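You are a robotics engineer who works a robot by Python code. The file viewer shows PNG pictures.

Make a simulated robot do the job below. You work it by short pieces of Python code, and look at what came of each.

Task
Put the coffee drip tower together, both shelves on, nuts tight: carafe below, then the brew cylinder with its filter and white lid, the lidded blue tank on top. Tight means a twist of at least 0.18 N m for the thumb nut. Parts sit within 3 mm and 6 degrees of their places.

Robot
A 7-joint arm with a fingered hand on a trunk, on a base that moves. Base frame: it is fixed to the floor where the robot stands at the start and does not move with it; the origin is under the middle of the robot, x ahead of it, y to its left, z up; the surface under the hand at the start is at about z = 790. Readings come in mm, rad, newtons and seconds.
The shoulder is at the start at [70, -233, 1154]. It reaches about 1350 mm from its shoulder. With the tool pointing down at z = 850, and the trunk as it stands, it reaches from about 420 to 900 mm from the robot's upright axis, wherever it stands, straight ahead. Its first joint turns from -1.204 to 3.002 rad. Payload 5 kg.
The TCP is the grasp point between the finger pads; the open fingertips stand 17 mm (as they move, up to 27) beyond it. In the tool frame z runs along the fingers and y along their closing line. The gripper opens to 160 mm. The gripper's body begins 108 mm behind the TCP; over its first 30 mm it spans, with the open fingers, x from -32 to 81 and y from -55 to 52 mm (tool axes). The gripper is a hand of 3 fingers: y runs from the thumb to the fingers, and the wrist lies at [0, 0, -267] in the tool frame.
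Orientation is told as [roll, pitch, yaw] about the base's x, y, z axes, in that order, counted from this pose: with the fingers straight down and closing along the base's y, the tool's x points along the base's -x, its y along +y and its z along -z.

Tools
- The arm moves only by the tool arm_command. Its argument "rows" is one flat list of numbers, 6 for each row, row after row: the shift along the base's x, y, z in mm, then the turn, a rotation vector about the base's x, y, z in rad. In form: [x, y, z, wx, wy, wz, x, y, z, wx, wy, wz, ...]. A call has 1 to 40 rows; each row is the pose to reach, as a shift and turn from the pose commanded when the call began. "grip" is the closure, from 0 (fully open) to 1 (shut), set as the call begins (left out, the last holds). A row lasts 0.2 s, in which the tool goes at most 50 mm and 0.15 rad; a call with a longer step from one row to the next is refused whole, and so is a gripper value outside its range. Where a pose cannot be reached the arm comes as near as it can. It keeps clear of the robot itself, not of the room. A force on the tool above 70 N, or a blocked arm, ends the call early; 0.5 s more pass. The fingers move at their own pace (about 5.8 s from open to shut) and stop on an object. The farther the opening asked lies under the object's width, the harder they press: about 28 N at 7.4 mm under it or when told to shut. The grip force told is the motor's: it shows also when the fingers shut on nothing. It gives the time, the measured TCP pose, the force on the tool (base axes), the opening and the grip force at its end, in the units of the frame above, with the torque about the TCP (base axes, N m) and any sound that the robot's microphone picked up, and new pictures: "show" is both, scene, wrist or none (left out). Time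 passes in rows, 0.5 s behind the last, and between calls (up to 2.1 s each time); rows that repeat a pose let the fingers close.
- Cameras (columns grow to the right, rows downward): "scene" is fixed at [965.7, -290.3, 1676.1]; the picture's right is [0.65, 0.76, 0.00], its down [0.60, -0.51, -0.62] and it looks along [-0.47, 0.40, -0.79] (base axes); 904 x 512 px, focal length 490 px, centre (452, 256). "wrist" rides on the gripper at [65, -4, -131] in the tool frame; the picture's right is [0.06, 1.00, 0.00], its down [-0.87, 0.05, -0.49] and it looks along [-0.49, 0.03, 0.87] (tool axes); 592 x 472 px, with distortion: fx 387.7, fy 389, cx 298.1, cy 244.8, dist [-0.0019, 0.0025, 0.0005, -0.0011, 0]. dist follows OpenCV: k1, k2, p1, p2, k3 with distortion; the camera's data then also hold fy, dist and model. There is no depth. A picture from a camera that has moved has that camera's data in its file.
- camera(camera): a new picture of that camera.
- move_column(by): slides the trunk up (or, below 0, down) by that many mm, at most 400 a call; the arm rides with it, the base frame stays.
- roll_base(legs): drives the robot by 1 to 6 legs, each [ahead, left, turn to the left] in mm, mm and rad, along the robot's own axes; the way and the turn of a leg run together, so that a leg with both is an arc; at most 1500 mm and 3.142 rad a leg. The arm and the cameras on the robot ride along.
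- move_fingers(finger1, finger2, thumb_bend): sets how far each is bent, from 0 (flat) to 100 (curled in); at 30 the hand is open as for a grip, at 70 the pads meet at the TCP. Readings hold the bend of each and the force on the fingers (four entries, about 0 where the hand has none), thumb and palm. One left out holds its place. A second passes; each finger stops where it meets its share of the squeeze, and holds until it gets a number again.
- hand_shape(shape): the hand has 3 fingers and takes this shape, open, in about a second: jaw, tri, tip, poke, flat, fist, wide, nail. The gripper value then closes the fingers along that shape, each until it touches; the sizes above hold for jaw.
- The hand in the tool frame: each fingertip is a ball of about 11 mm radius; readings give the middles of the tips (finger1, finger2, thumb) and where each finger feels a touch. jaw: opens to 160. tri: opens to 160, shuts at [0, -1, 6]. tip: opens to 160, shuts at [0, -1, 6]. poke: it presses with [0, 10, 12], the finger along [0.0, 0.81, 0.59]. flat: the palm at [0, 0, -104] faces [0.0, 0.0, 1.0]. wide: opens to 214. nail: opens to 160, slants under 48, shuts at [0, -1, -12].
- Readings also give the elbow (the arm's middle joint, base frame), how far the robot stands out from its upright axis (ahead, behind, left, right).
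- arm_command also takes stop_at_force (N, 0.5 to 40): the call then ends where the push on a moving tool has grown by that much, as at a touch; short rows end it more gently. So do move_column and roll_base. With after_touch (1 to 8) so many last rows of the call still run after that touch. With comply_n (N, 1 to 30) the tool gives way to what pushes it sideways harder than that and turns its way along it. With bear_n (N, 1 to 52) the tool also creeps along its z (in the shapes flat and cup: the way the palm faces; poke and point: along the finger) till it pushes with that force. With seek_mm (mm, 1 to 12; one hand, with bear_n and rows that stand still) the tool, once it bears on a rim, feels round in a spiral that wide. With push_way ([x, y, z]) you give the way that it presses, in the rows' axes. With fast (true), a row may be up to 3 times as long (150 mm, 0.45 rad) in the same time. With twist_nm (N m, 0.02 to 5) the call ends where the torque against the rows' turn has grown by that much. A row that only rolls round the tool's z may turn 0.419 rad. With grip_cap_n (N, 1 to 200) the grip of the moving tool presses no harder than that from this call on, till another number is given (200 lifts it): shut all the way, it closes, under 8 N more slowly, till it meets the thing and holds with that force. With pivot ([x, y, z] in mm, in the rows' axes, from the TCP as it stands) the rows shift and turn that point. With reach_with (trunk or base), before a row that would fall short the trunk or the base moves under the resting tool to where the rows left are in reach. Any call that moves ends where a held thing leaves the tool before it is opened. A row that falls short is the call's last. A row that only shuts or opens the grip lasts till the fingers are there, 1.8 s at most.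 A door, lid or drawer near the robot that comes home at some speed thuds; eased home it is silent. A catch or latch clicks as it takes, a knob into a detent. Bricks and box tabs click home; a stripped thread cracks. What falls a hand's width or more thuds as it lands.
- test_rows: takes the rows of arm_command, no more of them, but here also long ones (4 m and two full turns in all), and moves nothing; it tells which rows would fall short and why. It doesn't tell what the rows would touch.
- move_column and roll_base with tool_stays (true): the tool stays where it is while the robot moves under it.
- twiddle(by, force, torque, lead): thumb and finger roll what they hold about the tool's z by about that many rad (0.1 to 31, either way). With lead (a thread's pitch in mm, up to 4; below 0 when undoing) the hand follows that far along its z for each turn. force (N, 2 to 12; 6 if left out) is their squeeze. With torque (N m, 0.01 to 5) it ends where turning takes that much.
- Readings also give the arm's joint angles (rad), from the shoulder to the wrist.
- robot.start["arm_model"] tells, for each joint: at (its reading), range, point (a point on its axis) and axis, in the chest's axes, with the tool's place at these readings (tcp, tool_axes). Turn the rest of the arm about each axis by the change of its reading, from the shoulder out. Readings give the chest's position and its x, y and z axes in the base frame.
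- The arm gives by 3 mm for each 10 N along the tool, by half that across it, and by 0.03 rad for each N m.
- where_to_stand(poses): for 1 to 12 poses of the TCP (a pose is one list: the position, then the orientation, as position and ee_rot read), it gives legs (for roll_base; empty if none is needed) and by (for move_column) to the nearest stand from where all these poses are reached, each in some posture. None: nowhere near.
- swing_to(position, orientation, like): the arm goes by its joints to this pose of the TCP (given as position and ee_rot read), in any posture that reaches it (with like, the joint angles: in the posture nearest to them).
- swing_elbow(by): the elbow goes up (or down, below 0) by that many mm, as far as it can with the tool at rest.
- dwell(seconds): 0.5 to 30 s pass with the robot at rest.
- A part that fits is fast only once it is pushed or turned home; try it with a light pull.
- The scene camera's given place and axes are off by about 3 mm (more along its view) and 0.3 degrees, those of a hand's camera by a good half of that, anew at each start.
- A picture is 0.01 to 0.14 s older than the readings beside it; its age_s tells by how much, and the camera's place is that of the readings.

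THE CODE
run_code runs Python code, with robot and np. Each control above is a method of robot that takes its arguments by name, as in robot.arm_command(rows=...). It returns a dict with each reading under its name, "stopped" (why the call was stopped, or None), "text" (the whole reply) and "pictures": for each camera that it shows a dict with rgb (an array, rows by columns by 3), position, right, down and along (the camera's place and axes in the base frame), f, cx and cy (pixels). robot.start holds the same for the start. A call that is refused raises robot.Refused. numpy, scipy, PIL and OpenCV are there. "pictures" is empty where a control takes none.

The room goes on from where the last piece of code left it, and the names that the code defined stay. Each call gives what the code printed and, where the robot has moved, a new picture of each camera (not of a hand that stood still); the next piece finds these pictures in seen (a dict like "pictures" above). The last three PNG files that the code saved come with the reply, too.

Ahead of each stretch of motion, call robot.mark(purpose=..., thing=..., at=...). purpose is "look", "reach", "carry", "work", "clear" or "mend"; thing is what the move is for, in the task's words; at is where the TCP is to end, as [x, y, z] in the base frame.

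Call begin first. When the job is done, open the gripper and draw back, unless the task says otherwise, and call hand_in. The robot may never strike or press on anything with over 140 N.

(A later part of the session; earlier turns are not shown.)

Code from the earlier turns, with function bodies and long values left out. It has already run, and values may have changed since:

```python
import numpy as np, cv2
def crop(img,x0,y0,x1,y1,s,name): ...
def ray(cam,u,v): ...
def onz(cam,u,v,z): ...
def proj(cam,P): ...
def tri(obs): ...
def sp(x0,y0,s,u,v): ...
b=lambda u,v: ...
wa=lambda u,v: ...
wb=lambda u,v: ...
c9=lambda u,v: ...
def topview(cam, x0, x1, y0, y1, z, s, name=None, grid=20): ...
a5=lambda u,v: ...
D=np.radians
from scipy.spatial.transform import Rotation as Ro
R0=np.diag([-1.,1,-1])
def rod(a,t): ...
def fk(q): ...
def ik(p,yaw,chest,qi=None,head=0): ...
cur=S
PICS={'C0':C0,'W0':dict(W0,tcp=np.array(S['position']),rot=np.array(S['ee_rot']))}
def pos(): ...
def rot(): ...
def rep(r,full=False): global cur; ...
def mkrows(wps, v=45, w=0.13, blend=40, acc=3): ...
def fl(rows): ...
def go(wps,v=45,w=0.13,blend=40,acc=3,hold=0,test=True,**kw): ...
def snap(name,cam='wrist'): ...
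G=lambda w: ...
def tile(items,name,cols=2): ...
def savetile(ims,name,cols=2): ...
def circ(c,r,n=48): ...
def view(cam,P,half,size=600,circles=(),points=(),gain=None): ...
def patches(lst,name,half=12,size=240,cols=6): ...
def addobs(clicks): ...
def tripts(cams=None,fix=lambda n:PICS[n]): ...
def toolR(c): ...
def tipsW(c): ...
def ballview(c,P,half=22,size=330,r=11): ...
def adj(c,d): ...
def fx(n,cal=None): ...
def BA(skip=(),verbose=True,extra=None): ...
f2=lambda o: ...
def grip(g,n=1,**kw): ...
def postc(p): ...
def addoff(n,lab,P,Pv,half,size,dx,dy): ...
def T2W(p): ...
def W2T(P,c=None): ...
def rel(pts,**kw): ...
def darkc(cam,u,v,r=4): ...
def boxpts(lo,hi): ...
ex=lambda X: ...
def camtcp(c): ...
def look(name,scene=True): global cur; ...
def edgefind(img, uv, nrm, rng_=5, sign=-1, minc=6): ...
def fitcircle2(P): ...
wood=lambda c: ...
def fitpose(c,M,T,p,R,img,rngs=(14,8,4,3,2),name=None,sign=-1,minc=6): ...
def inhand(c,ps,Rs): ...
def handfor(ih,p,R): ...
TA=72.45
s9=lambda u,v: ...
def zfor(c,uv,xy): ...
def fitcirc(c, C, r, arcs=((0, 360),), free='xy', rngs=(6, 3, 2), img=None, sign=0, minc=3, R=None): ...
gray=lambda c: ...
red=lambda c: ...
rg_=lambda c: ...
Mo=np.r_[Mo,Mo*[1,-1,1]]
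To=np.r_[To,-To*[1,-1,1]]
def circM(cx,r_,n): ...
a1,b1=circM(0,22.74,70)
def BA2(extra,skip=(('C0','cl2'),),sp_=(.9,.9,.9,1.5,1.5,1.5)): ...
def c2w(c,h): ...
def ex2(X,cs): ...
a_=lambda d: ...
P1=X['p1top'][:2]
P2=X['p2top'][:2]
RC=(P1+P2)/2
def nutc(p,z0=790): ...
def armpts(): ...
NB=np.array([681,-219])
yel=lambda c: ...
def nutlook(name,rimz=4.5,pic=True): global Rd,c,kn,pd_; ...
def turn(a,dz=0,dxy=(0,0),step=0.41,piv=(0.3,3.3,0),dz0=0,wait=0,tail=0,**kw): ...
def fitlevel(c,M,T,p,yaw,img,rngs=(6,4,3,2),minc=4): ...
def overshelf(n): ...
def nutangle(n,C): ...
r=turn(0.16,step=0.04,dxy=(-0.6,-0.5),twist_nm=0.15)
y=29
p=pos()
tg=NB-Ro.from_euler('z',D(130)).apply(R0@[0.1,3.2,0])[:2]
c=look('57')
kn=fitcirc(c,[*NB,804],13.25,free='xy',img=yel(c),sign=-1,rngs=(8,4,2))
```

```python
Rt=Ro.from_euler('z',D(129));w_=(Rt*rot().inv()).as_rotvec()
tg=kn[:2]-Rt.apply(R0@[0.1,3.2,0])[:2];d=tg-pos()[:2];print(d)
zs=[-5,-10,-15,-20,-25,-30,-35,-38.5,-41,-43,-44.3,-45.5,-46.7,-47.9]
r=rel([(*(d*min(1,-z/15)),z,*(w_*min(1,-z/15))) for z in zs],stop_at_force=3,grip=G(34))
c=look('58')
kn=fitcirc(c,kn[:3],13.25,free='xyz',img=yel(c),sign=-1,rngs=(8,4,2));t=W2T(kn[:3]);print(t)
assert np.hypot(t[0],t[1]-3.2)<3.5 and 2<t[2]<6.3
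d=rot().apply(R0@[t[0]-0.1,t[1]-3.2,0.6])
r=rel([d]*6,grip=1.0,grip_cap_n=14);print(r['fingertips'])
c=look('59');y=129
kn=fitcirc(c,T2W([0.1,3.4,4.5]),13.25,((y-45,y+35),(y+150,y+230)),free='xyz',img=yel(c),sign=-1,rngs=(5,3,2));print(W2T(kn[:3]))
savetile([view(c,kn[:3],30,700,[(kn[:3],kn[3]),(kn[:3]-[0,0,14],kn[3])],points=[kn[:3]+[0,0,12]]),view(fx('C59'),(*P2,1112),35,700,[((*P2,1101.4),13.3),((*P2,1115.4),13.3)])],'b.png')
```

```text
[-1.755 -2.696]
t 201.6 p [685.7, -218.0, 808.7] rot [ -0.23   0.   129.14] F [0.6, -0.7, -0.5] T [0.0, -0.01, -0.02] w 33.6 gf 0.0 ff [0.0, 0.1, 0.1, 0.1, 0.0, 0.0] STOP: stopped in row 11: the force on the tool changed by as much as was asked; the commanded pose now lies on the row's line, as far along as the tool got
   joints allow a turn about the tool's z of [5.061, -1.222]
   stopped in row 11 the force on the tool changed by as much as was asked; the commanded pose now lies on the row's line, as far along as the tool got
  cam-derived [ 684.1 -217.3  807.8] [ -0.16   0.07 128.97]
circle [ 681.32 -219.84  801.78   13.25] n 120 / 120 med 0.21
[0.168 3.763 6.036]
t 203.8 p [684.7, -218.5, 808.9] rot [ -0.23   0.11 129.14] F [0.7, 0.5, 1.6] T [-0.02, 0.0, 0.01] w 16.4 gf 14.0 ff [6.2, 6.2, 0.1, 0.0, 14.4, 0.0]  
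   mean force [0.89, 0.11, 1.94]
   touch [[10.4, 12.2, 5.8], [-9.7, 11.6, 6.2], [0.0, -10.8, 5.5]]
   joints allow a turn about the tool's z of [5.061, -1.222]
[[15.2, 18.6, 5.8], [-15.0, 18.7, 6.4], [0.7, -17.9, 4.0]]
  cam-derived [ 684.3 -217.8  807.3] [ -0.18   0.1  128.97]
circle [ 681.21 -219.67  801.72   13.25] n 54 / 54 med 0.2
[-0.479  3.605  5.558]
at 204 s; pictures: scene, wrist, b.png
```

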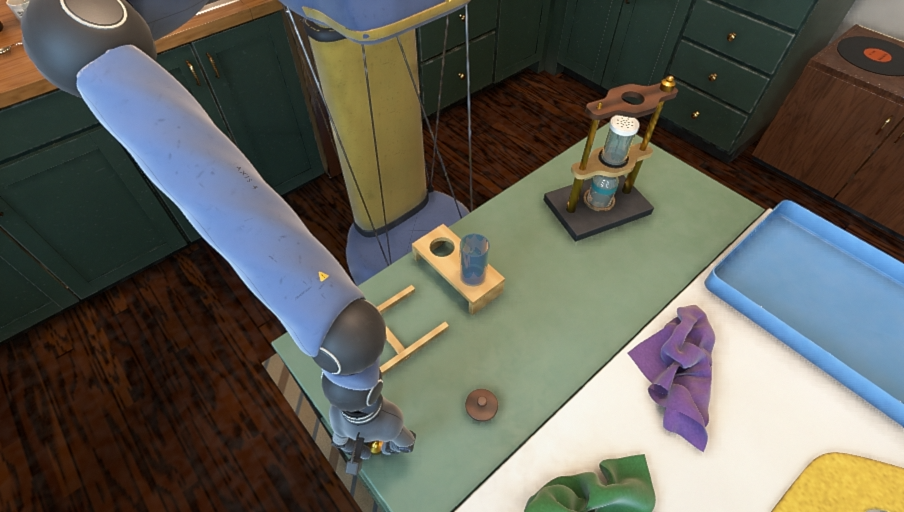

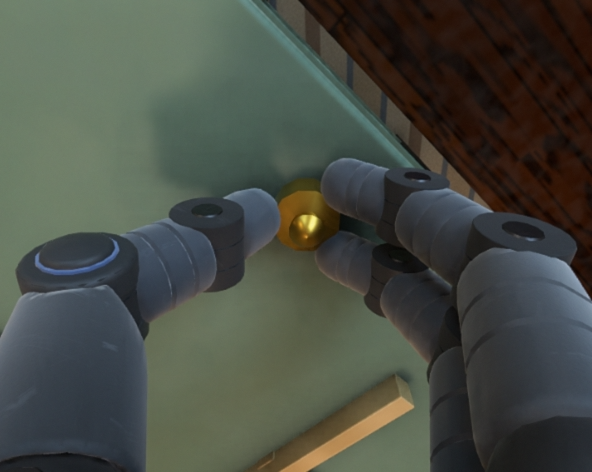

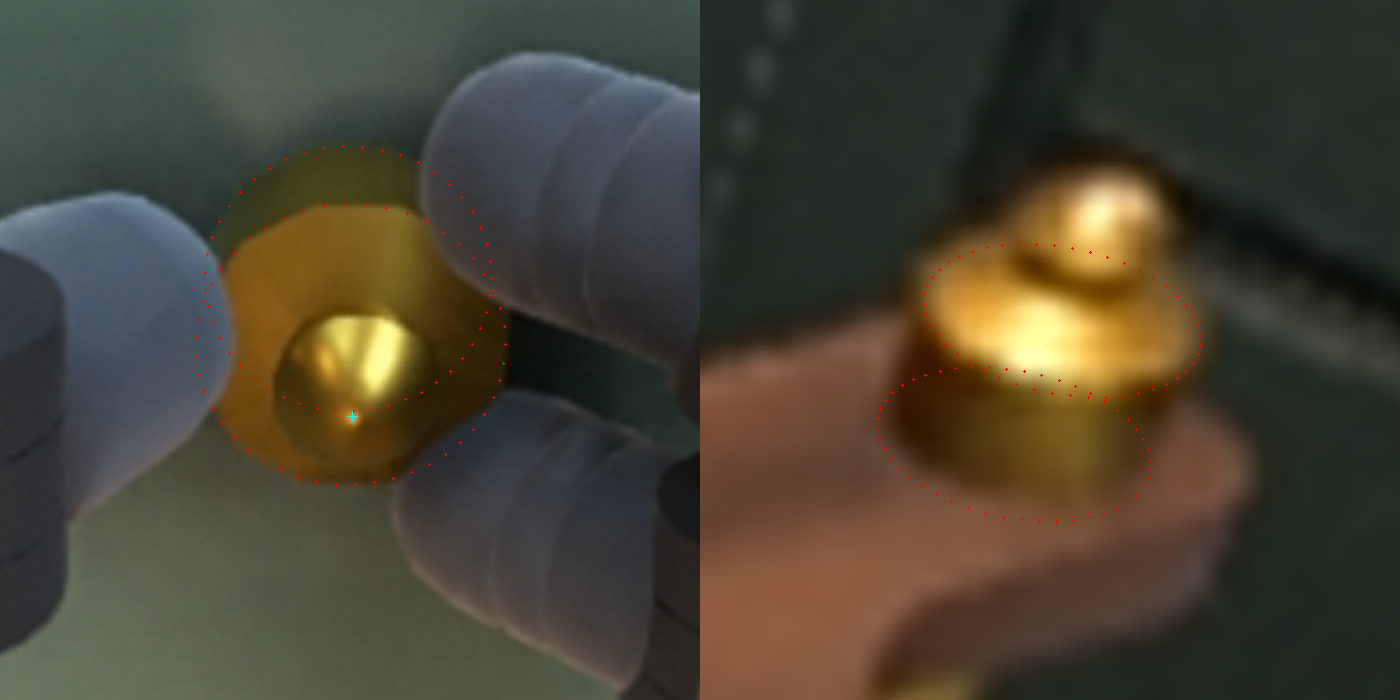

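```python
robot.mark(purpose='carry',thing='thumb nut',at=[536,451,1123])
Rt=Ro.from_euler('z',D(245));tg=P1-Rt.apply(R0@[0.1,3.4,0])[:2];p=pos()
go([((p[0],p[1],840),129),((p[0]-15,p[1]+50,1010),None),((570,330,1180),None),((tg[0],tg[1],1180),Rt),((tg[0],tg[1],1141),Rt)],blend=60,v=38,acc=4)
c=look('60');y=245
kn=fitcirc(c,T2W([0.1,3.5,4.8]),13.25,((y-45,y+35),(y+150,y+230)),free='xy',img=yel(c),sign=-1,rngs=(4,2));print(W2T(kn[:3]))
MD2=np.r_[Mo,Mo*[-1,-1,1],a1];TD2=np.r_[To,To*[-1,-1,1],b1]
x=fitlevel(c,MD2,TD2,[*RC,1101.4],D(TA),c['rgb'].astype(float));print(x[:3],np.degrees(x[3]))
pd_,Rd=fitpose(c,MD2,TD2,x[:3],Ro.from_euler('z',x[3]),c['rgb'].astype(float),(3,2),minc=4,name='a.png')
print('hole',x[:2]-80*np.array([np.cos(x[3]),np.sin(x[3])]),pd_+Rd.apply([-80,0,0]))
c47=fx('W50');x47=overshelf('W50');h=np.r_[x47[:2]-80*np.array([np.cos(x47[3]),np.sin(x47[3])]),x47[2]]
savetile([view(c,kn[:3],30,600,[(kn[:3],kn[3]),(kn[:3]-[0,0,14],kn[3])],points=[kn[:3]+[0,0,12]]),view(fx('C60'),kn[:3],60,600),view(c47,h,14,600,[(h,4.38),(h+[0,0,12],3)],gain=1)],'b.png',3)
```

```text
t 209.8 p [536.9, 450.6, 1142.1] rot [   0.23    0.11 -115.05] F [0.0, -0.6, -0.4] T [0.0, 0.01, 0.0] w 15.1 gf 13.6 ff [6.1, 5.7, 0.1, 0.1, 12.0, 0.1]  
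   touch [[10.4, 11.8, 5.6], [-10.3, 11.7, 5.8], [0.1, -9.4, 5.2]]
   joints allow a turn about the tool's z of [5.585, -0.349]
  cam-derived [ 536.7  452.7 1142. ] [   0.35    0.07 -115.23]
circle [ 540.2   451.22 1137.18   13.25] n 53 / 54 med 0.25
[0.115 3.793 4.802]
[ 562.094  527.466 1101.329] 72.75570562529282
fit [ 561.81  527.85 1101.53] [-1.9   0.53 73.07] n 223 med 0.25
hole [538.378 451.062] [ 538.518  451.32  1102.268]
W50 shelf [ 561.89  527.14 1102.21] tcp over shelf 20.29
at 210 s; pictures: scene, wrist, a.png, b.png
```

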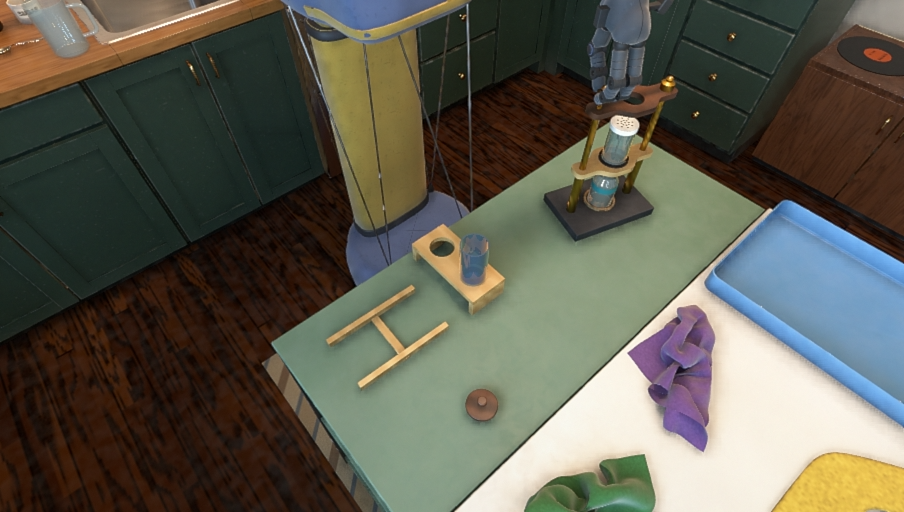

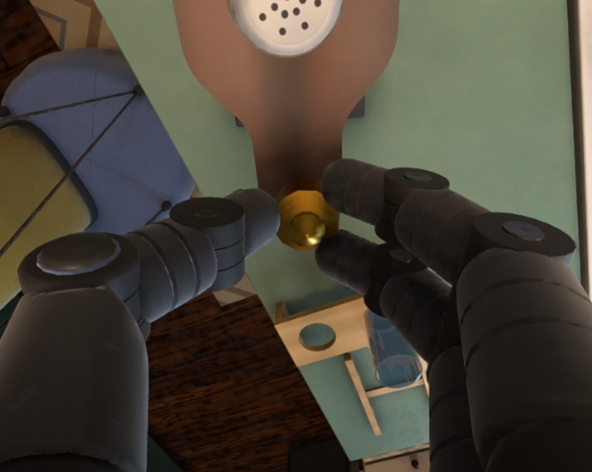

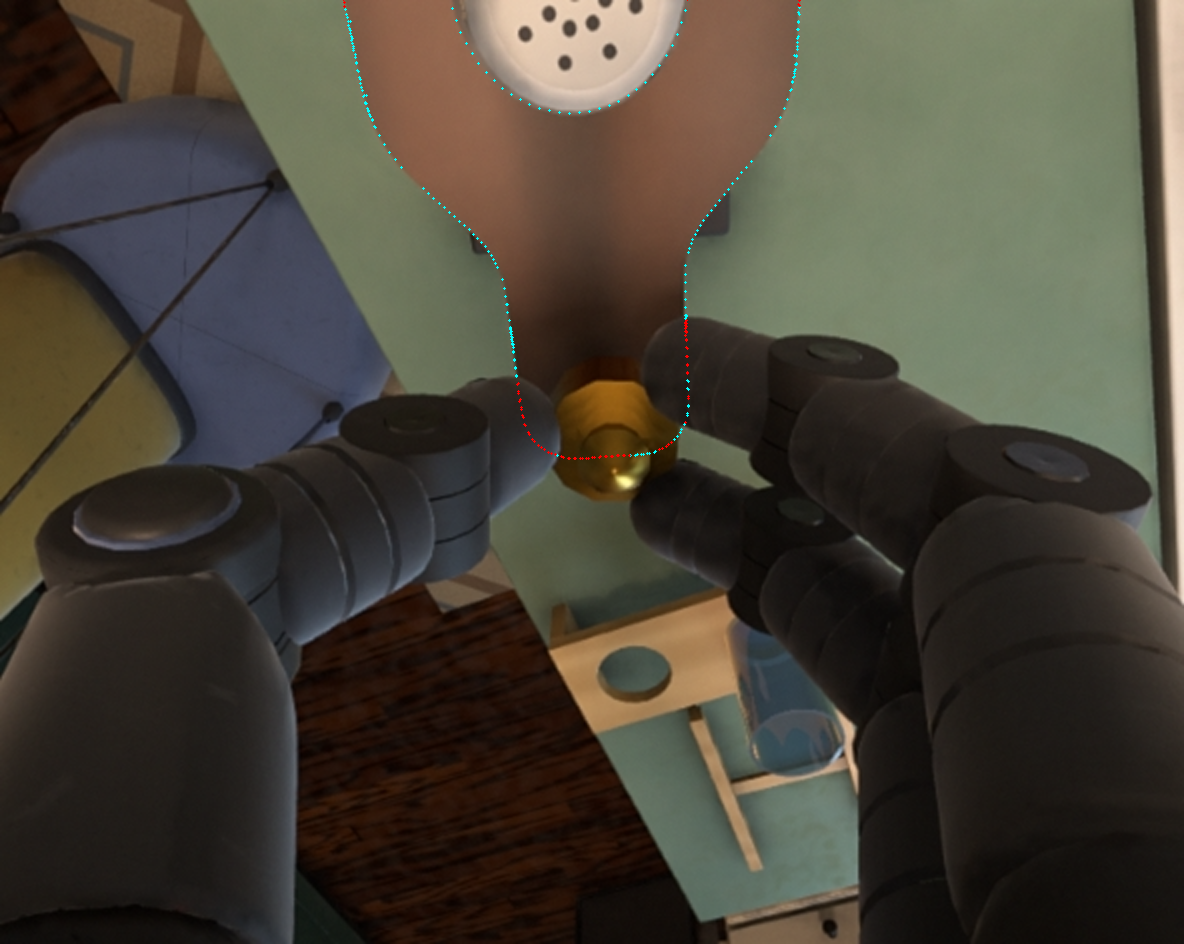

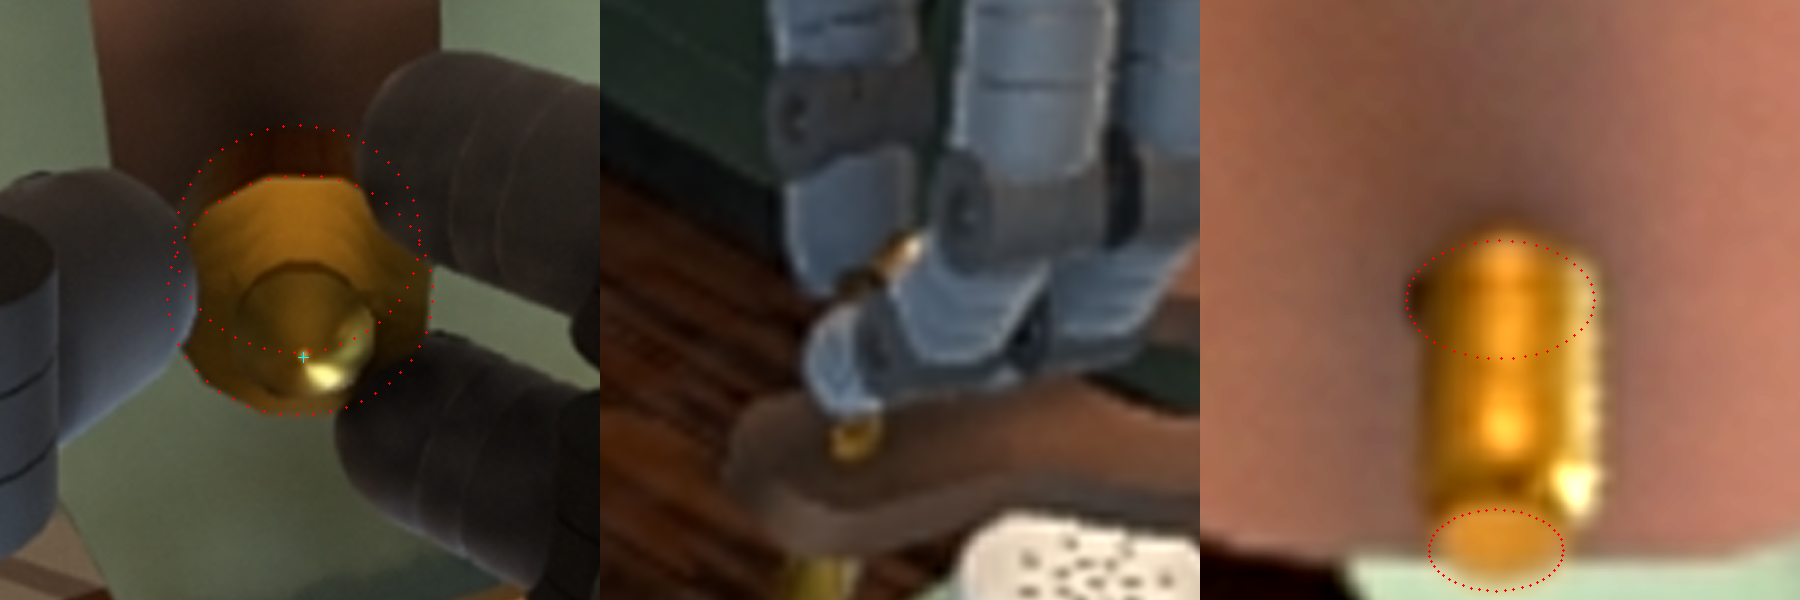

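```python
zs=[-2,-4.5,-7]+[-8.2-1.2*k for k in range(14)]
r=rel([(-1.5,-0.2,z,D(-0.25),0,0) for z in zs],stop_at_force=4)
def overshelf(n):
    c=fx(n);x=fitlevel(c,MD2,TD2,[*RC,1101.4],D(TA),c['rgb'].astype(float));print(n,'shelf',x[:3].round(2),'tcp over shelf',round(c['tcp'][2]-x[2],2));return x
c=look('61');x=overshelf('W61')
if pos()[2]-x[2]<24.5:
    robot.mark(purpose='work',thing='thumb nut',at=[539,450,1120])
    F=np.array(r['ft_force'])
    r=turn(5.35,dz=-1.1,dxy=np.clip(F[:2]*.2,-.6,.6),dz0=-0.4,twist_nm=0.25)
    c=look('62');x=overshelf('W62')
```

```text
t 212.0 p [534.5, 450.1, 1131.1] rot [   0.06   -0.29 -115.05] F [-1.5, 0.6, 0.8] T [0.01, 0.0, 0.0] w 15.1 gf 14.0 ff [6.8, 5.6, 0.1, 0.0, 13.1, 0.0] STOP: stopped in row 8: the force on the tool changed by as much as was asked; the commanded pose now lies on the row's line, as far along as the tool got
   touch [[10.1, 12.2, 5.8], [-9.8, 12.8, 6.2], [-0.2, -8.5, 5.1]]
   joints allow a turn about the tool's z of [5.585, -0.349]
   stopped in row 8 the force on the tool changed by as much as was asked; the commanded pose now lies on the row's line, as far along as the tool got
  cam-derived [ 535.3  450.7 1132.2] [   0.16   -0.32 -115.1 ]
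W61 shelf [ 562.44  527.86 1101.48] tcp over shelf 30.71
at 212 s; pictures: scene, wrist
```

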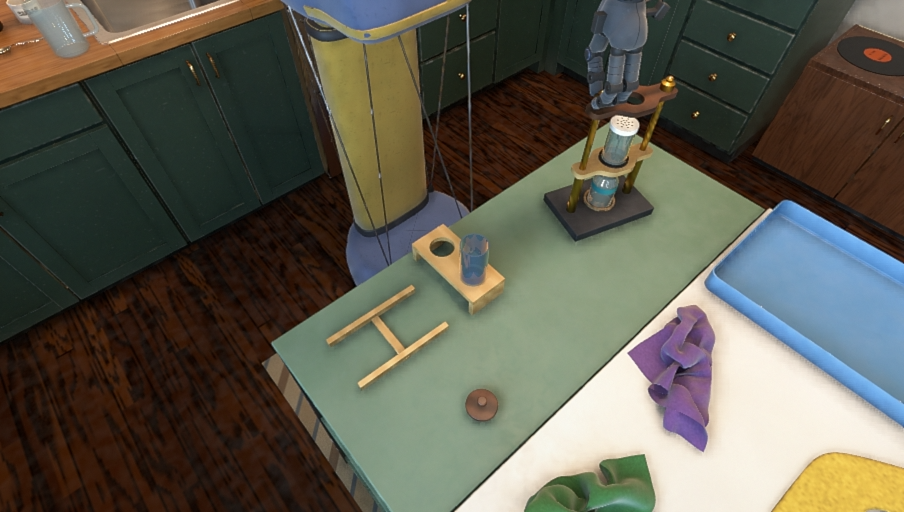

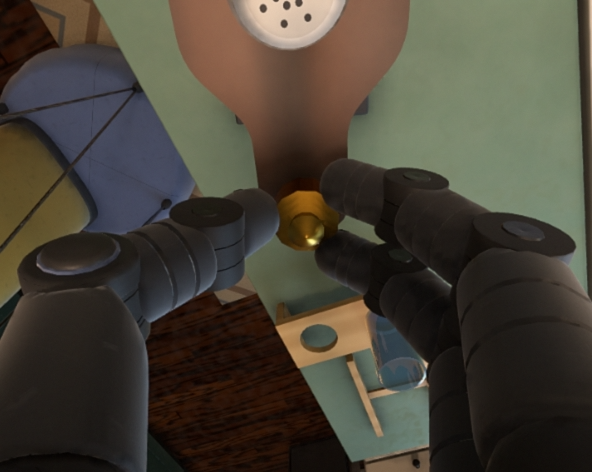

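```python
def nutoff():
    global kn
    y=np.degrees(cur['ee_rot'][2]);kn=fitcirc(c,T2W([0.1,3.6,4.8]),13.25,((y-45,y+35),(y+150,y+230)),free='xy',img=yel(c),sign=-1,rngs=(4,2))
    st=x[:2]-80*np.array([np.cos(x[3]),np.sin(x[3])])+[.45,.2];print('stud',st,'yaw',np.degrees(x[3]),'off',st-kn[:2],W2T(kn[:3]));return st-kn[:2]
d=nutoff()
robot.mark(purpose='carry',thing='thumb nut',at=[535.5,452.5,1123])
r=rel([(d[0]*.5,d[1]*.5,1.2),(d[0]*.9,d[1]*.9,1.2)])
c=look('62');x=overshelf('W62');d=nutoff()
```

```text
circle [ 538.53  449.05 1127.4    13.25] n 53 / 54 med 0.26
stud [539.332 451.602] yaw 72.87646049243233 off [0.807 2.55 ] [-0.055  3.639  4.801]
t 212.5 p [535.0, 452.0, 1132.8] rot [   0.06   -0.29 -115.05] F [0.7, 0.1, -1.2] T [0.01, -0.01, -0.01] w 15.1 gf 14.5 ff [6.8, 5.6, 0.0, 0.0, 12.5, 0.0]  
   touch [[10.0, 12.6, 6.7], [-9.9, 12.5, 5.9], [0.2, -8.6, 5.3]]
   joints allow a turn about the tool's z of [5.585, -0.349]
  cam-derived [ 535.   452.4 1132.9] [   0.16   -0.35 -115.12]
W62 shelf [ 562.26  527.82 1101.5 ] tcp over shelf 31.42
circle [ 538.33  450.89 1128.13   13.25] n 53 / 54 med 0.25
stud [539.107 451.581] yaw 72.8372744514257 off [0.779 0.688] [0.055 3.629 4.8  ]
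at 213 s; pictures: scene, wrist
```

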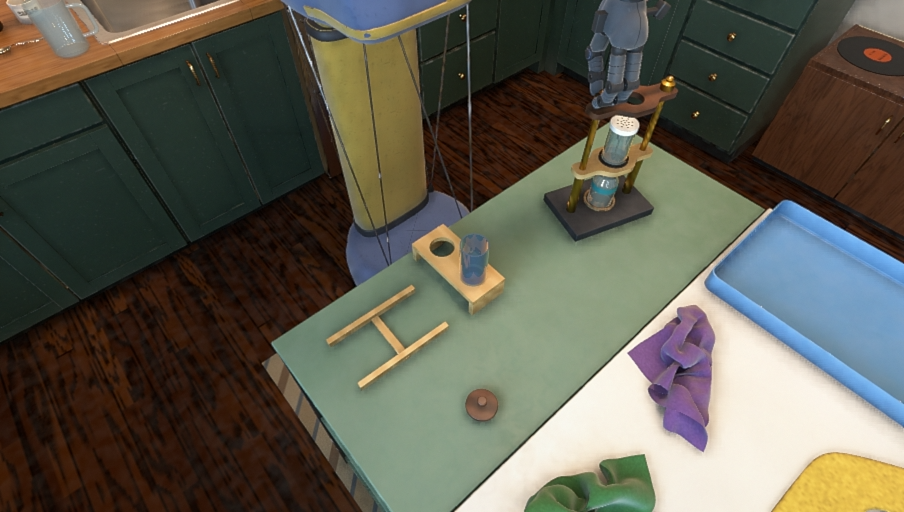

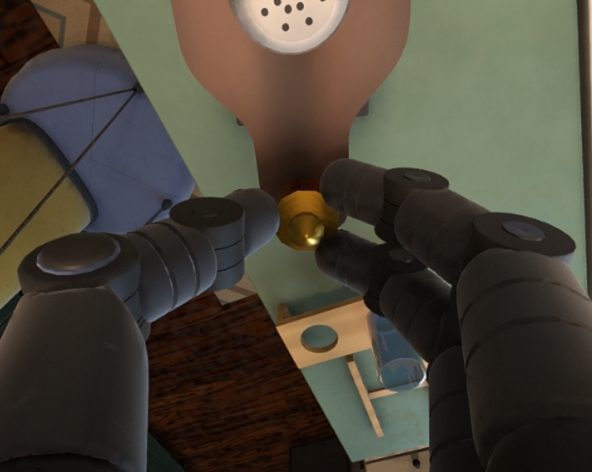

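```python
r=rel([(0.4,0.7,-1.1*k) for k in range(13)],stop_at_force=4.5)
c=look('63');x=overshelf('W63');d=nutoff()
if pos()[2]-x[2]<24.5:
    robot.mark(purpose='work',thing='thumb nut',at=[539,450,1120])
    F=np.array(r['ft_force'])
    r=turn(5.35,dz=-1.1,dxy=np.clip(F[:2]*.2,-.6,.6),dz0=-0.4,twist_nm=0.25)
    c=look('64');x=overshelf('W64')
```

```text
t 215.6 p [535.6, 452.4, 1124.1] rot [   0.17   -0.29 -115.05] F [2.1, 1.4, 1.0] T [0.03, -0.05, 0.02] w 15.0 gf 13.8 ff [7.6, 6.5, 0.1, 0.0, 12.3, 0.0] STOP: stopped in row 13: the force on the tool changed by as much as was asked; the commanded pose now lies on the row's line, as far along as the tool got
   touch [[11.1, 11.3, 6.1], [-9.4, 11.6, 6.0], [0.0, -8.8, 4.6]]
   joints allow a turn about the tool's z of [5.585, -0.349]
   stopped in row 13 the force on the tool changed by as much as was asked; the commanded pose now lies on the row's line, as far along as the tool got
  cam-derived [ 535.3  452.5 1124.2] [   0.22   -0.3  -115.17]
W63 shelf [ 561.65  526.96 1101.48] tcp over shelf 22.7
circle [ 538.67  451.   1119.39   13.25] n 53 / 54 med 0.23
stud [538.39  450.757] yaw 72.76125818900158 off [-0.279 -0.247] [0.123 3.636 4.8  ]
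t 219.2 p [536.7, 449.5, 1122.6] rot [  0.34  -0.46 -61.54] F [-0.1, -1.1, 1.1] T [0.0, 0.01, 0.0] w 14.6 gf 13.7 ff [7.4, 7.0, 0.0, 0.0, 12.9, 0.0]  
   touch [[11.3, 10.7, 6.4], [-10.0, 11.4, 5.8], [-0.1, -9.8, 5.2]]
   joints allow a turn about the tool's z of [0.175, -5.934]
  cam-derived [ 536.6  449.1 1123.8] [  0.42  -0.55 -61.64]
W64 shelf [ 562.42  526.61 1102.45] tcp over shelf 21.32
at 219 s; pictures: scene, wrist
```

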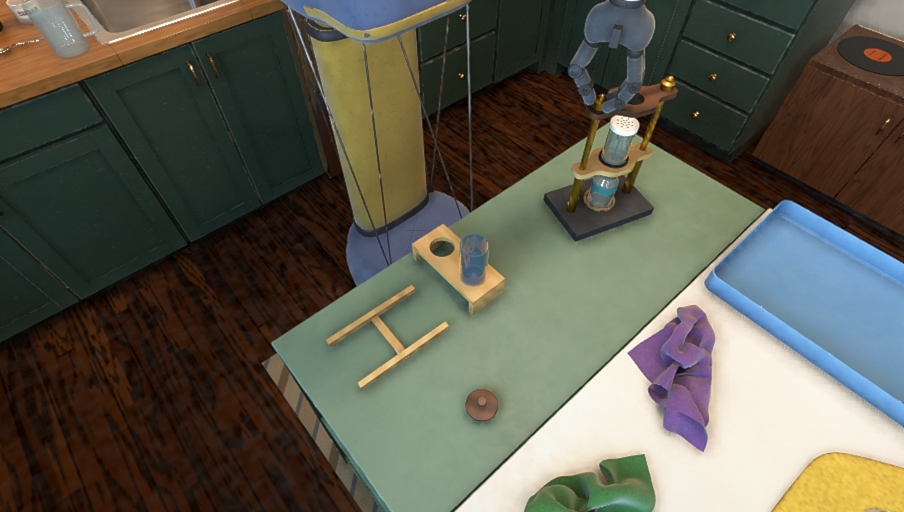

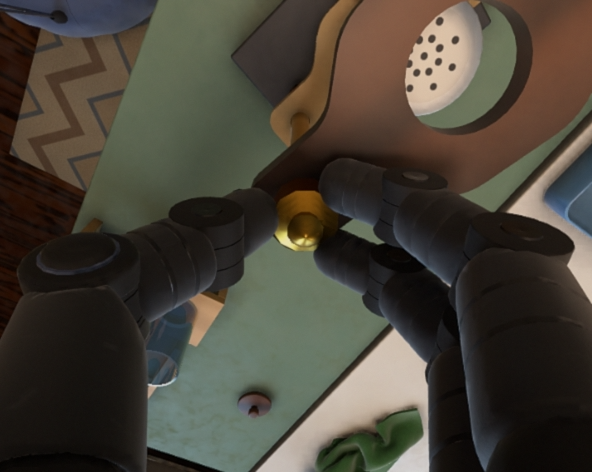

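```python
for k in range(3):
    r=turn(-5.45,wait=2,grip=G(32))
    n='6%d'%(k+5);c=look(n);x=overshelf('W'+n);kn=fitcirc(c,T2W([0.4,3,4]),13.25,free='xyz',img=yel(c),sign=-1,rngs=(5,3,2));t=W2T(kn[:3]);print(t,'rim over shelf',kn[2]-x[2])
    dxy=np.clip(.6*rot().apply(R0@[t[0]-.3,t[1]-3.3,0])[:2],-1,1)
    dz=-float(np.clip(pos()[2]-x[2]-19.4,0,0.9))
    r=turn(5.45,wait=4 if k<2 else 5,dxy=dxy,dz=dz,step=0.41 if k<2 else 0.3,grip=1.0,grip_cap_n=20 if k<2 else 25,twist_nm=0.25)
    if r['stopped']: break
c=look('68');x=overshelf('W68');nutoff();nutangle('W68',kn[:3]);print(cur['fingertips'])
```

```text
t 224.2 p [535.4, 452.1, 1122.4] rot [   0.52   -0.23 -109.26] F [-0.3, -0.2, 1.3] T [0.03, -0.01, 0.0] w 33.6 gf 0.0 ff [0.1, 0.1, 0.0, 0.0, 0.0, 0.1]  
   joints allow a turn about the tool's z of [5.76, -0.524]
  cam-derived [ 534.3  453.2 1123.6] [   0.53   -0.37 -109.31]
W65 shelf [ 561.25  527.32 1101.93] tcp over shelf 21.64
circle [ 538.33  451.48 1118.95   13.25] n 120 / 120 med 0.23
[-0.235  4.288  4.669] rim over shelf 17.01530438427244
t 229.4 p [537.0, 448.3, 1120.4] rot [  0.63  -0.57 -61.59] F [2.0, -3.2, 0.2] T [0.02, 0.01, 0.0] w 16.8 gf 20.1 ff [10.3, 11.3, 0.0, 0.0, 17.2, 0.0]  
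   touch [[9.0, 11.4, 5.7], [-8.3, 12.6, 6.2], [1.9, -10.3, 3.9]]
   joints allow a turn about the tool's z of [0.175, -5.934]
t 235.2 p [536.2, 452.0, 1121.2] rot [   0.     -0.11 -109.15] F [0.2, 0.2, 0.4] T [-0.02, 0.04, 0.0] w 31.4 gf 0.1 ff [0.1, 0.0, 0.1, 0.1, 0.0, 0.0]  
   joints allow a turn about the tool's z of [5.76, -0.524]
  cam-derived [ 536.8  451.7 1120.4] [   0.09   -0.15 -109.21]
W66 shelf [ 562.46  527.04 1100.68] tcp over shelf 19.71
circle [ 539.65  451.18 1116.78   13.25] n 120 / 120 med 0.24
[0.449 2.908 3.613] rim over shelf 16.100282912673492
t 240.5 p [535.6, 447.9, 1121.1] rot [  0.17  -0.52 -61.76] F [-3.6, -1.4, 0.1] T [0.01, 0.06, 0.04] w 15.4 gf 19.9 ff [12.3, 9.8, 0.1, 0.0, 20.6, 0.0]  
   touch [[9.5, 14.1, 7.4], [-9.3, 13.1, 5.1], [-1.9, -8.8, 5.1]]
   joints allow a turn about the tool's z of [0.175, -5.934]
t 245.8 p [535.3, 453.3, 1120.4] rot [   0.23   -0.23 -109.32] F [0.4, 0.4, 0.4] T [-0.03, 0.03, 0.02] w 32.1 gf 0.2 ff [0.1, 0.0, 0.1, 0.1, 0.0, 0.0]  
   joints allow a turn about the tool's z of [5.76, -0.524]
  cam-derived [ 534.8  452.6 1121.1] [   0.3    -0.14 -109.4 ]
W67 shelf [ 561.61  527.3  1102.39] tcp over shelf 18.71
circle [ 538.65  451.58 1117.51   13.25] n 120 / 120 med 0.23
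[0.373 3.934 3.606] rim over shelf 15.121342250943599
t 251.3 p [541.0, 447.3, 1119.8] rot [ 0.29 -0.63 28.36] F [-0.1, 0.0, 0.0] T [0.0, 0.03, 0.1] w 14.8 gf 24.9 ff [19.2, 15.6, 0.0, 0.1, 23.4, 0.0] STOP: stopped in row 20: the torque grew by the amount asked; the commanded pose is now the measured one
   touch [[10.0, 13.4, 5.0], [-8.5, 13.5, 5.7], [1.2, -9.3, 5.0]]
   joints allow a turn about the tool's z of [1.745, -4.363]
   stopped in row 20 the torque grew by the amount asked; the commanded pose is now the measured one
  cam-derived [ 541.4  447.2 1120.8] [ 0.38 -0.58 28.54]
W68 shelf [ 561.25  526.04 1102.05] tcp over shelf 18.76
circle [ 538.27  449.92 1116.03   13.25] n 48 / 54 med 0.25
stud [538.017 449.824] yaw 72.78020893299912 off [-0.253 -0.093] [1.519 3.883 4.788]
W68 vertex angle 24.8 amp 0.1
[[14.9, 18.5, 5.3], [-15.7, 16.5, 6.1], [-0.2, -17.9, 4.4]]
at 251 s; pictures: scene, wrist
```

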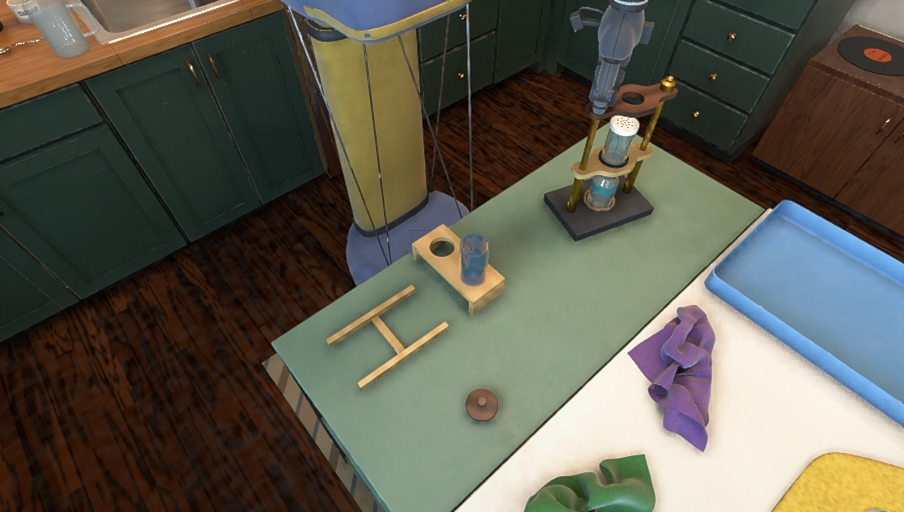

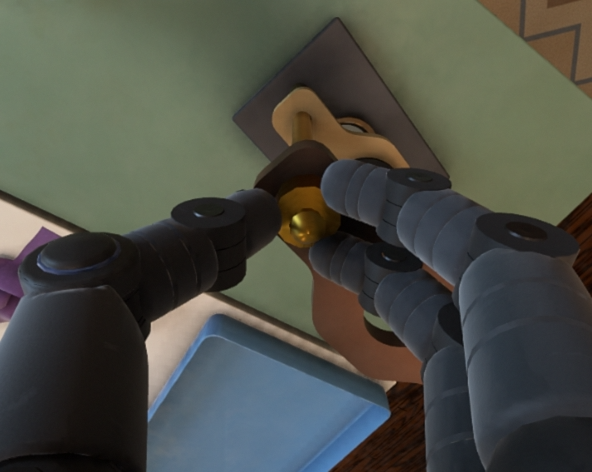

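```python
rows=[(-1.2*k,-0.5*k,0.3*k,0,0,-0.34*k) for k in np.linspace(0,1,9)[1:]]
r=rep(robot.arm_command(rows=fl(rows),pivot=fl(rot().apply(R0@[1.5,3.8,0])),twist_nm=0.25));print(r['fingertips'])
c=look('69');x=overshelf('W69');nutoff();nutangle('W69',kn[:3])
savetile([view(fx(n),kn[:3],25,600) for n in ('W68','W69')],'b.png')
```

```text
t 252.3 p [540.7, 446.9, 1119.7] rot [ 0.29 -0.52 24.41] F [2.3, -1.4, 1.2] T [0.04, 0.02, 0.3] w 14.9 gf 24.8 ff [22.2, 14.3, 0.1, 0.1, 25.9, 0.0] STOP: stopped in row 4: the torque grew by the amount asked; the commanded pose is now the measured one
   touch [[10.4, 14.8, 5.4], [-8.8, 12.7, 6.1], [2.1, -9.1, 4.5]]
   joints allow a turn about the tool's z of [1.745, -4.363]
   stopped in row 4 the torque grew by the amount asked; the commanded pose is now the measured one
[[14.8, 18.3, 4.8], [-15.6, 16.8, 5.2], [-0.2, -17.9, 4.4]]
  cam-derived [ 542.7  446.7 1120.7] [ 0.39 -0.54 24.31]
W69 shelf [ 562.93  525.86 1102.36] tcp over shelf 18.3
circle [ 539.94  449.86 1115.88   13.25] n 48 / 54 med 0.23
stud [539.556 449.692] yaw 72.67366563911352 off [-0.383 -0.167] [1.298 3.99  4.791]
W69 vertex angle 23.3 amp 0.14
at 252 s; pictures: scene, wrist, b.png
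```

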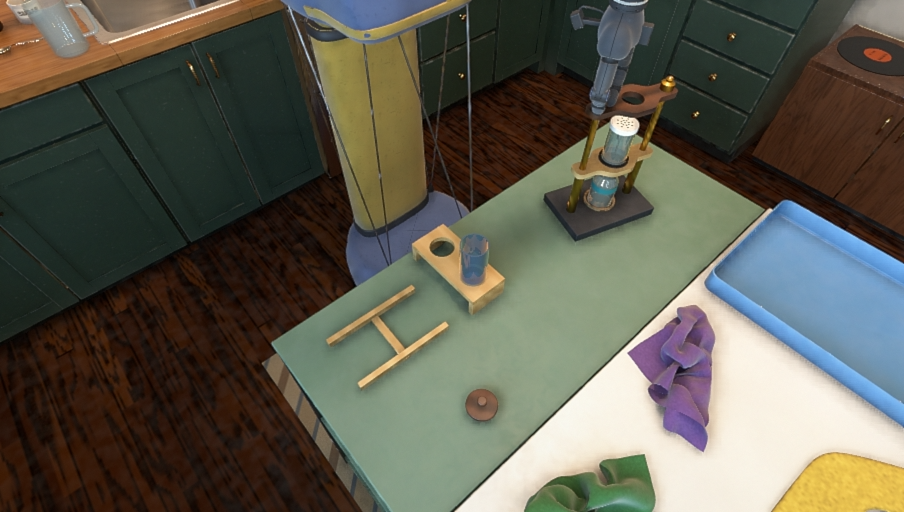

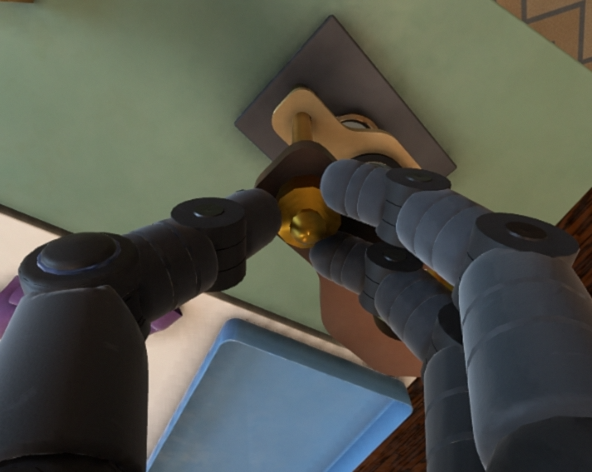

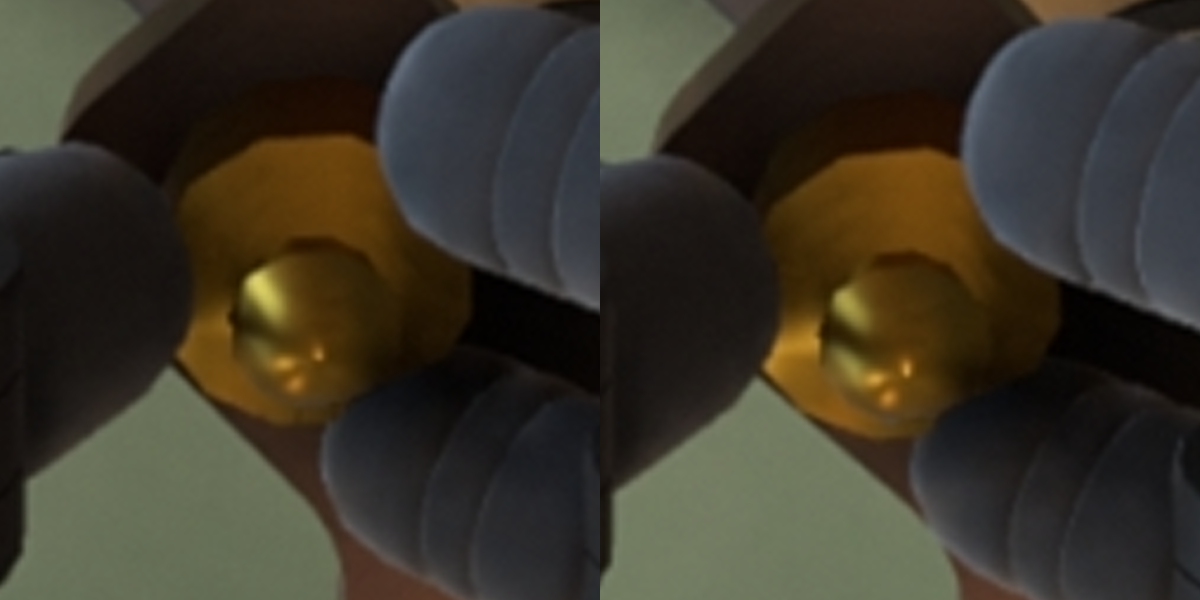

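```python
robot.mark(purpose='clear',thing='thumb nut',at=[541,447,1170])
grip(G(36),grip_cap_n=16)
robot.mark(purpose='reach',thing='blue tank',at=[543,130,920])
p=pos();Rt=Ro.from_euler('z',D(24));tg=np.array([542.5,131])-Rt.apply(R0@[-0.2,1.5,0])[:2]
go([((p[0],p[1],1180),24),((tg[0],tg[1]+20,1140),24),((tg[0],tg[1],1030),24),((tg[0],tg[1],985),24)],blend=50,v=38,grip=G(78))
c=look('70');print(cur['joint angles'])
blu=lambda c:c['rgb'][...,2].astype(float)*1.5-c['rgb'][...,1]
kt=fitcirc(c,[542.5,131,942],28.8,((-70,120),),free='xyr',img=blu(c),sign=-1,rngs=(6,3,2))
savetile([view(c,(*kt[:2],900),50,800,[(kt[:3],kt[3]),((*kt[:2],841.5),kt[3])])],'b.png',1)
```

```text
t 253.8 p [540.6, 447.0, 1119.7] rot [ 0.4  -0.46 23.84] F [-0.3, 0.5, 2.3] T [0.05, 0.02, 0.02] w 38.5 gf 0.0 ff [0.0, 1.7, 0.0, 0.0, 0.0, 0.1]  
   mean force [0.69, 0.05, 0.98]
   touch [None, [-10.7, 31.8, 17.8], None]
   joints allow a turn about the tool's z of [1.745, -4.363]
t 257.3 p [546.3, 128.4, 984.9] rot [-0.06  0.11 24.41] F [0.4, 0.4, 0.7] T [0.0, 0.0, -0.01] w 77.9 gf 0.0 ff [0.1, 0.1, 0.0, 0.0, 0.1, 0.0]  
   joints allow a turn about the tool's z of [2.269, -3.84]
  cam-derived [545.4 129.6 986.2] [-0.01  0.09 24.21]
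[1.906, 0.817, -2.213, 2.054, -1.129, 0.033, 0.75]
circle [542.71 130.69 942.    29.15] n 64 / 64 med 0.12
at 257 s; pictures: scene, wrist, b.png
```

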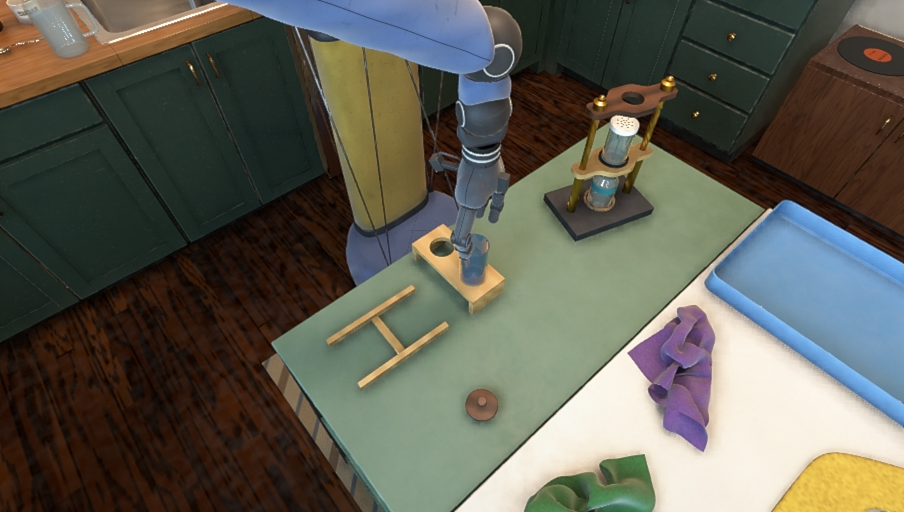

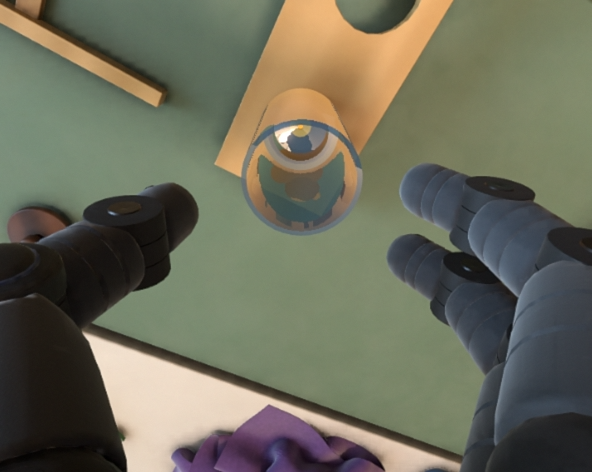

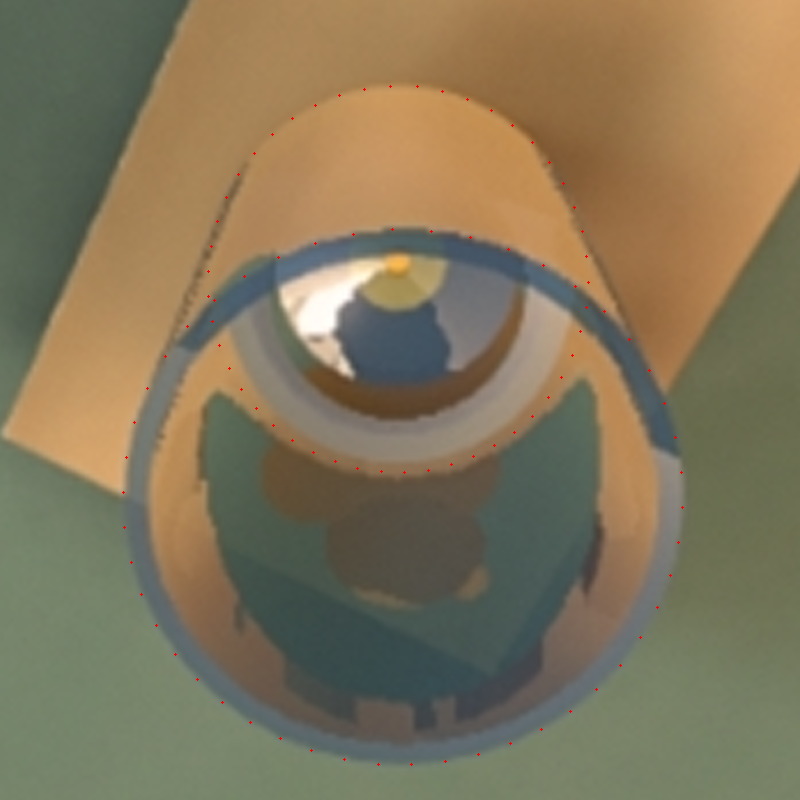

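```python
tg=kt[:2]-Rt.apply(R0@[-0.2,1.5,0])[:2]
go([((tg[0],tg[1],962),24),((tg[0],tg[1],920),24)],v=22,grip=G(70),blend=10)
c=look('71');kt=fitcirc(c,kt[:3],29.15,((-30,80),(170,240)),free='xyz',rngs=(6,3,2),img=blu(c),sign=-1);print(W2T(kt[:3]))
r=grip(1.0,grip_cap_n=16);print(r['fingertips'])
assert 44<r['grip_width']<60
robot.mark(purpose='carry',thing='blue tank',at=[564,526,1180])
p=pos();zt=p[2]
go([((p[0],p[1],1000),24)],v=18)
c=look('72')
kt=fitcirc(c,T2W([-0.2,1.5,-22]),29.15,((-30,80),(170,240)),free='xyz',rngs=(6,3,2),img=blu(c),sign=-1);print(W2T(kt[:3]))
savetile([view(c,T2W([0,0,20]),50,800,[(kt[:3],kt[3]),(kt[:3]-[0,0,100.5],kt[3])]),view(fx('C72'),T2W([0,0,70]),100,800,[(kt[:3],kt[3]),(kt[:3]-[0,0,100.5],kt[3])])],'b.png')
```

```text
t 258.9 p [541.5, 129.4, 919.7] rot [ 0.    0.   23.72] F [0.6, -0.2, 0.7] T [-0.02, 0.0, -0.02] w 69.3 gf 0.1 ff [0.0, 0.0, 0.0, 0.1, 0.0, 0.0]  
   joints allow a turn about the tool's z of [2.269, -3.665]
  cam-derived [541.5 129.8 919.5] [-0.04  0.02 23.89]
circle [542.22 130.46 941.39  29.15] n 61 / 61 med 0.23
[ -0.913   0.305 -21.901]
t 260.5 p [541.5, 129.3, 919.6] rot [ 0.    0.   23.72] F [-0.7, -0.1, 0.2] T [0.02, -0.04, 0.0] w 50.4 gf 16.5 ff [6.0, 7.4, 0.0, 0.0, 14.1, 0.0]  
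   mean force [0.22, -0.08, 0.04]
   touch [[11.5, 28.1, 5.5], [-13.0, 27.8, 6.7], [0.2, -27.6, 4.4]]
   joints allow a turn about the tool's z of [2.269, -3.665]
[[14.7, 35.0, 6.3], [-14.9, 35.5, 5.9], [0.0, -36.7, 3.3]]
t 262.3 p [541.7, 128.9, 999.2] rot [ 0.   -0.11 23.72] F [0.4, 0.4, -1.1] T [0.0, 0.01, -0.02] w 50.4 gf 16.0 ff [6.6, 7.6, 0.1, 0.0, 14.4, 0.0]  
   touch [[10.5, 28.1, 5.2], [-13.2, 28.0, 6.0], [0.5, -28.3, 5.3]]
   joints allow a turn about the tool's z of [2.269, -3.84]
  cam-derived [ 540.6  129.9 1000.5] [-0.07 -0.13 23.79]
circle [ 541.06  132.25 1022.07   29.15] n 61 / 61 med 0.16
[ -1.439   1.981 -21.614]
at 262 s; pictures: scene, wrist, b.png
```

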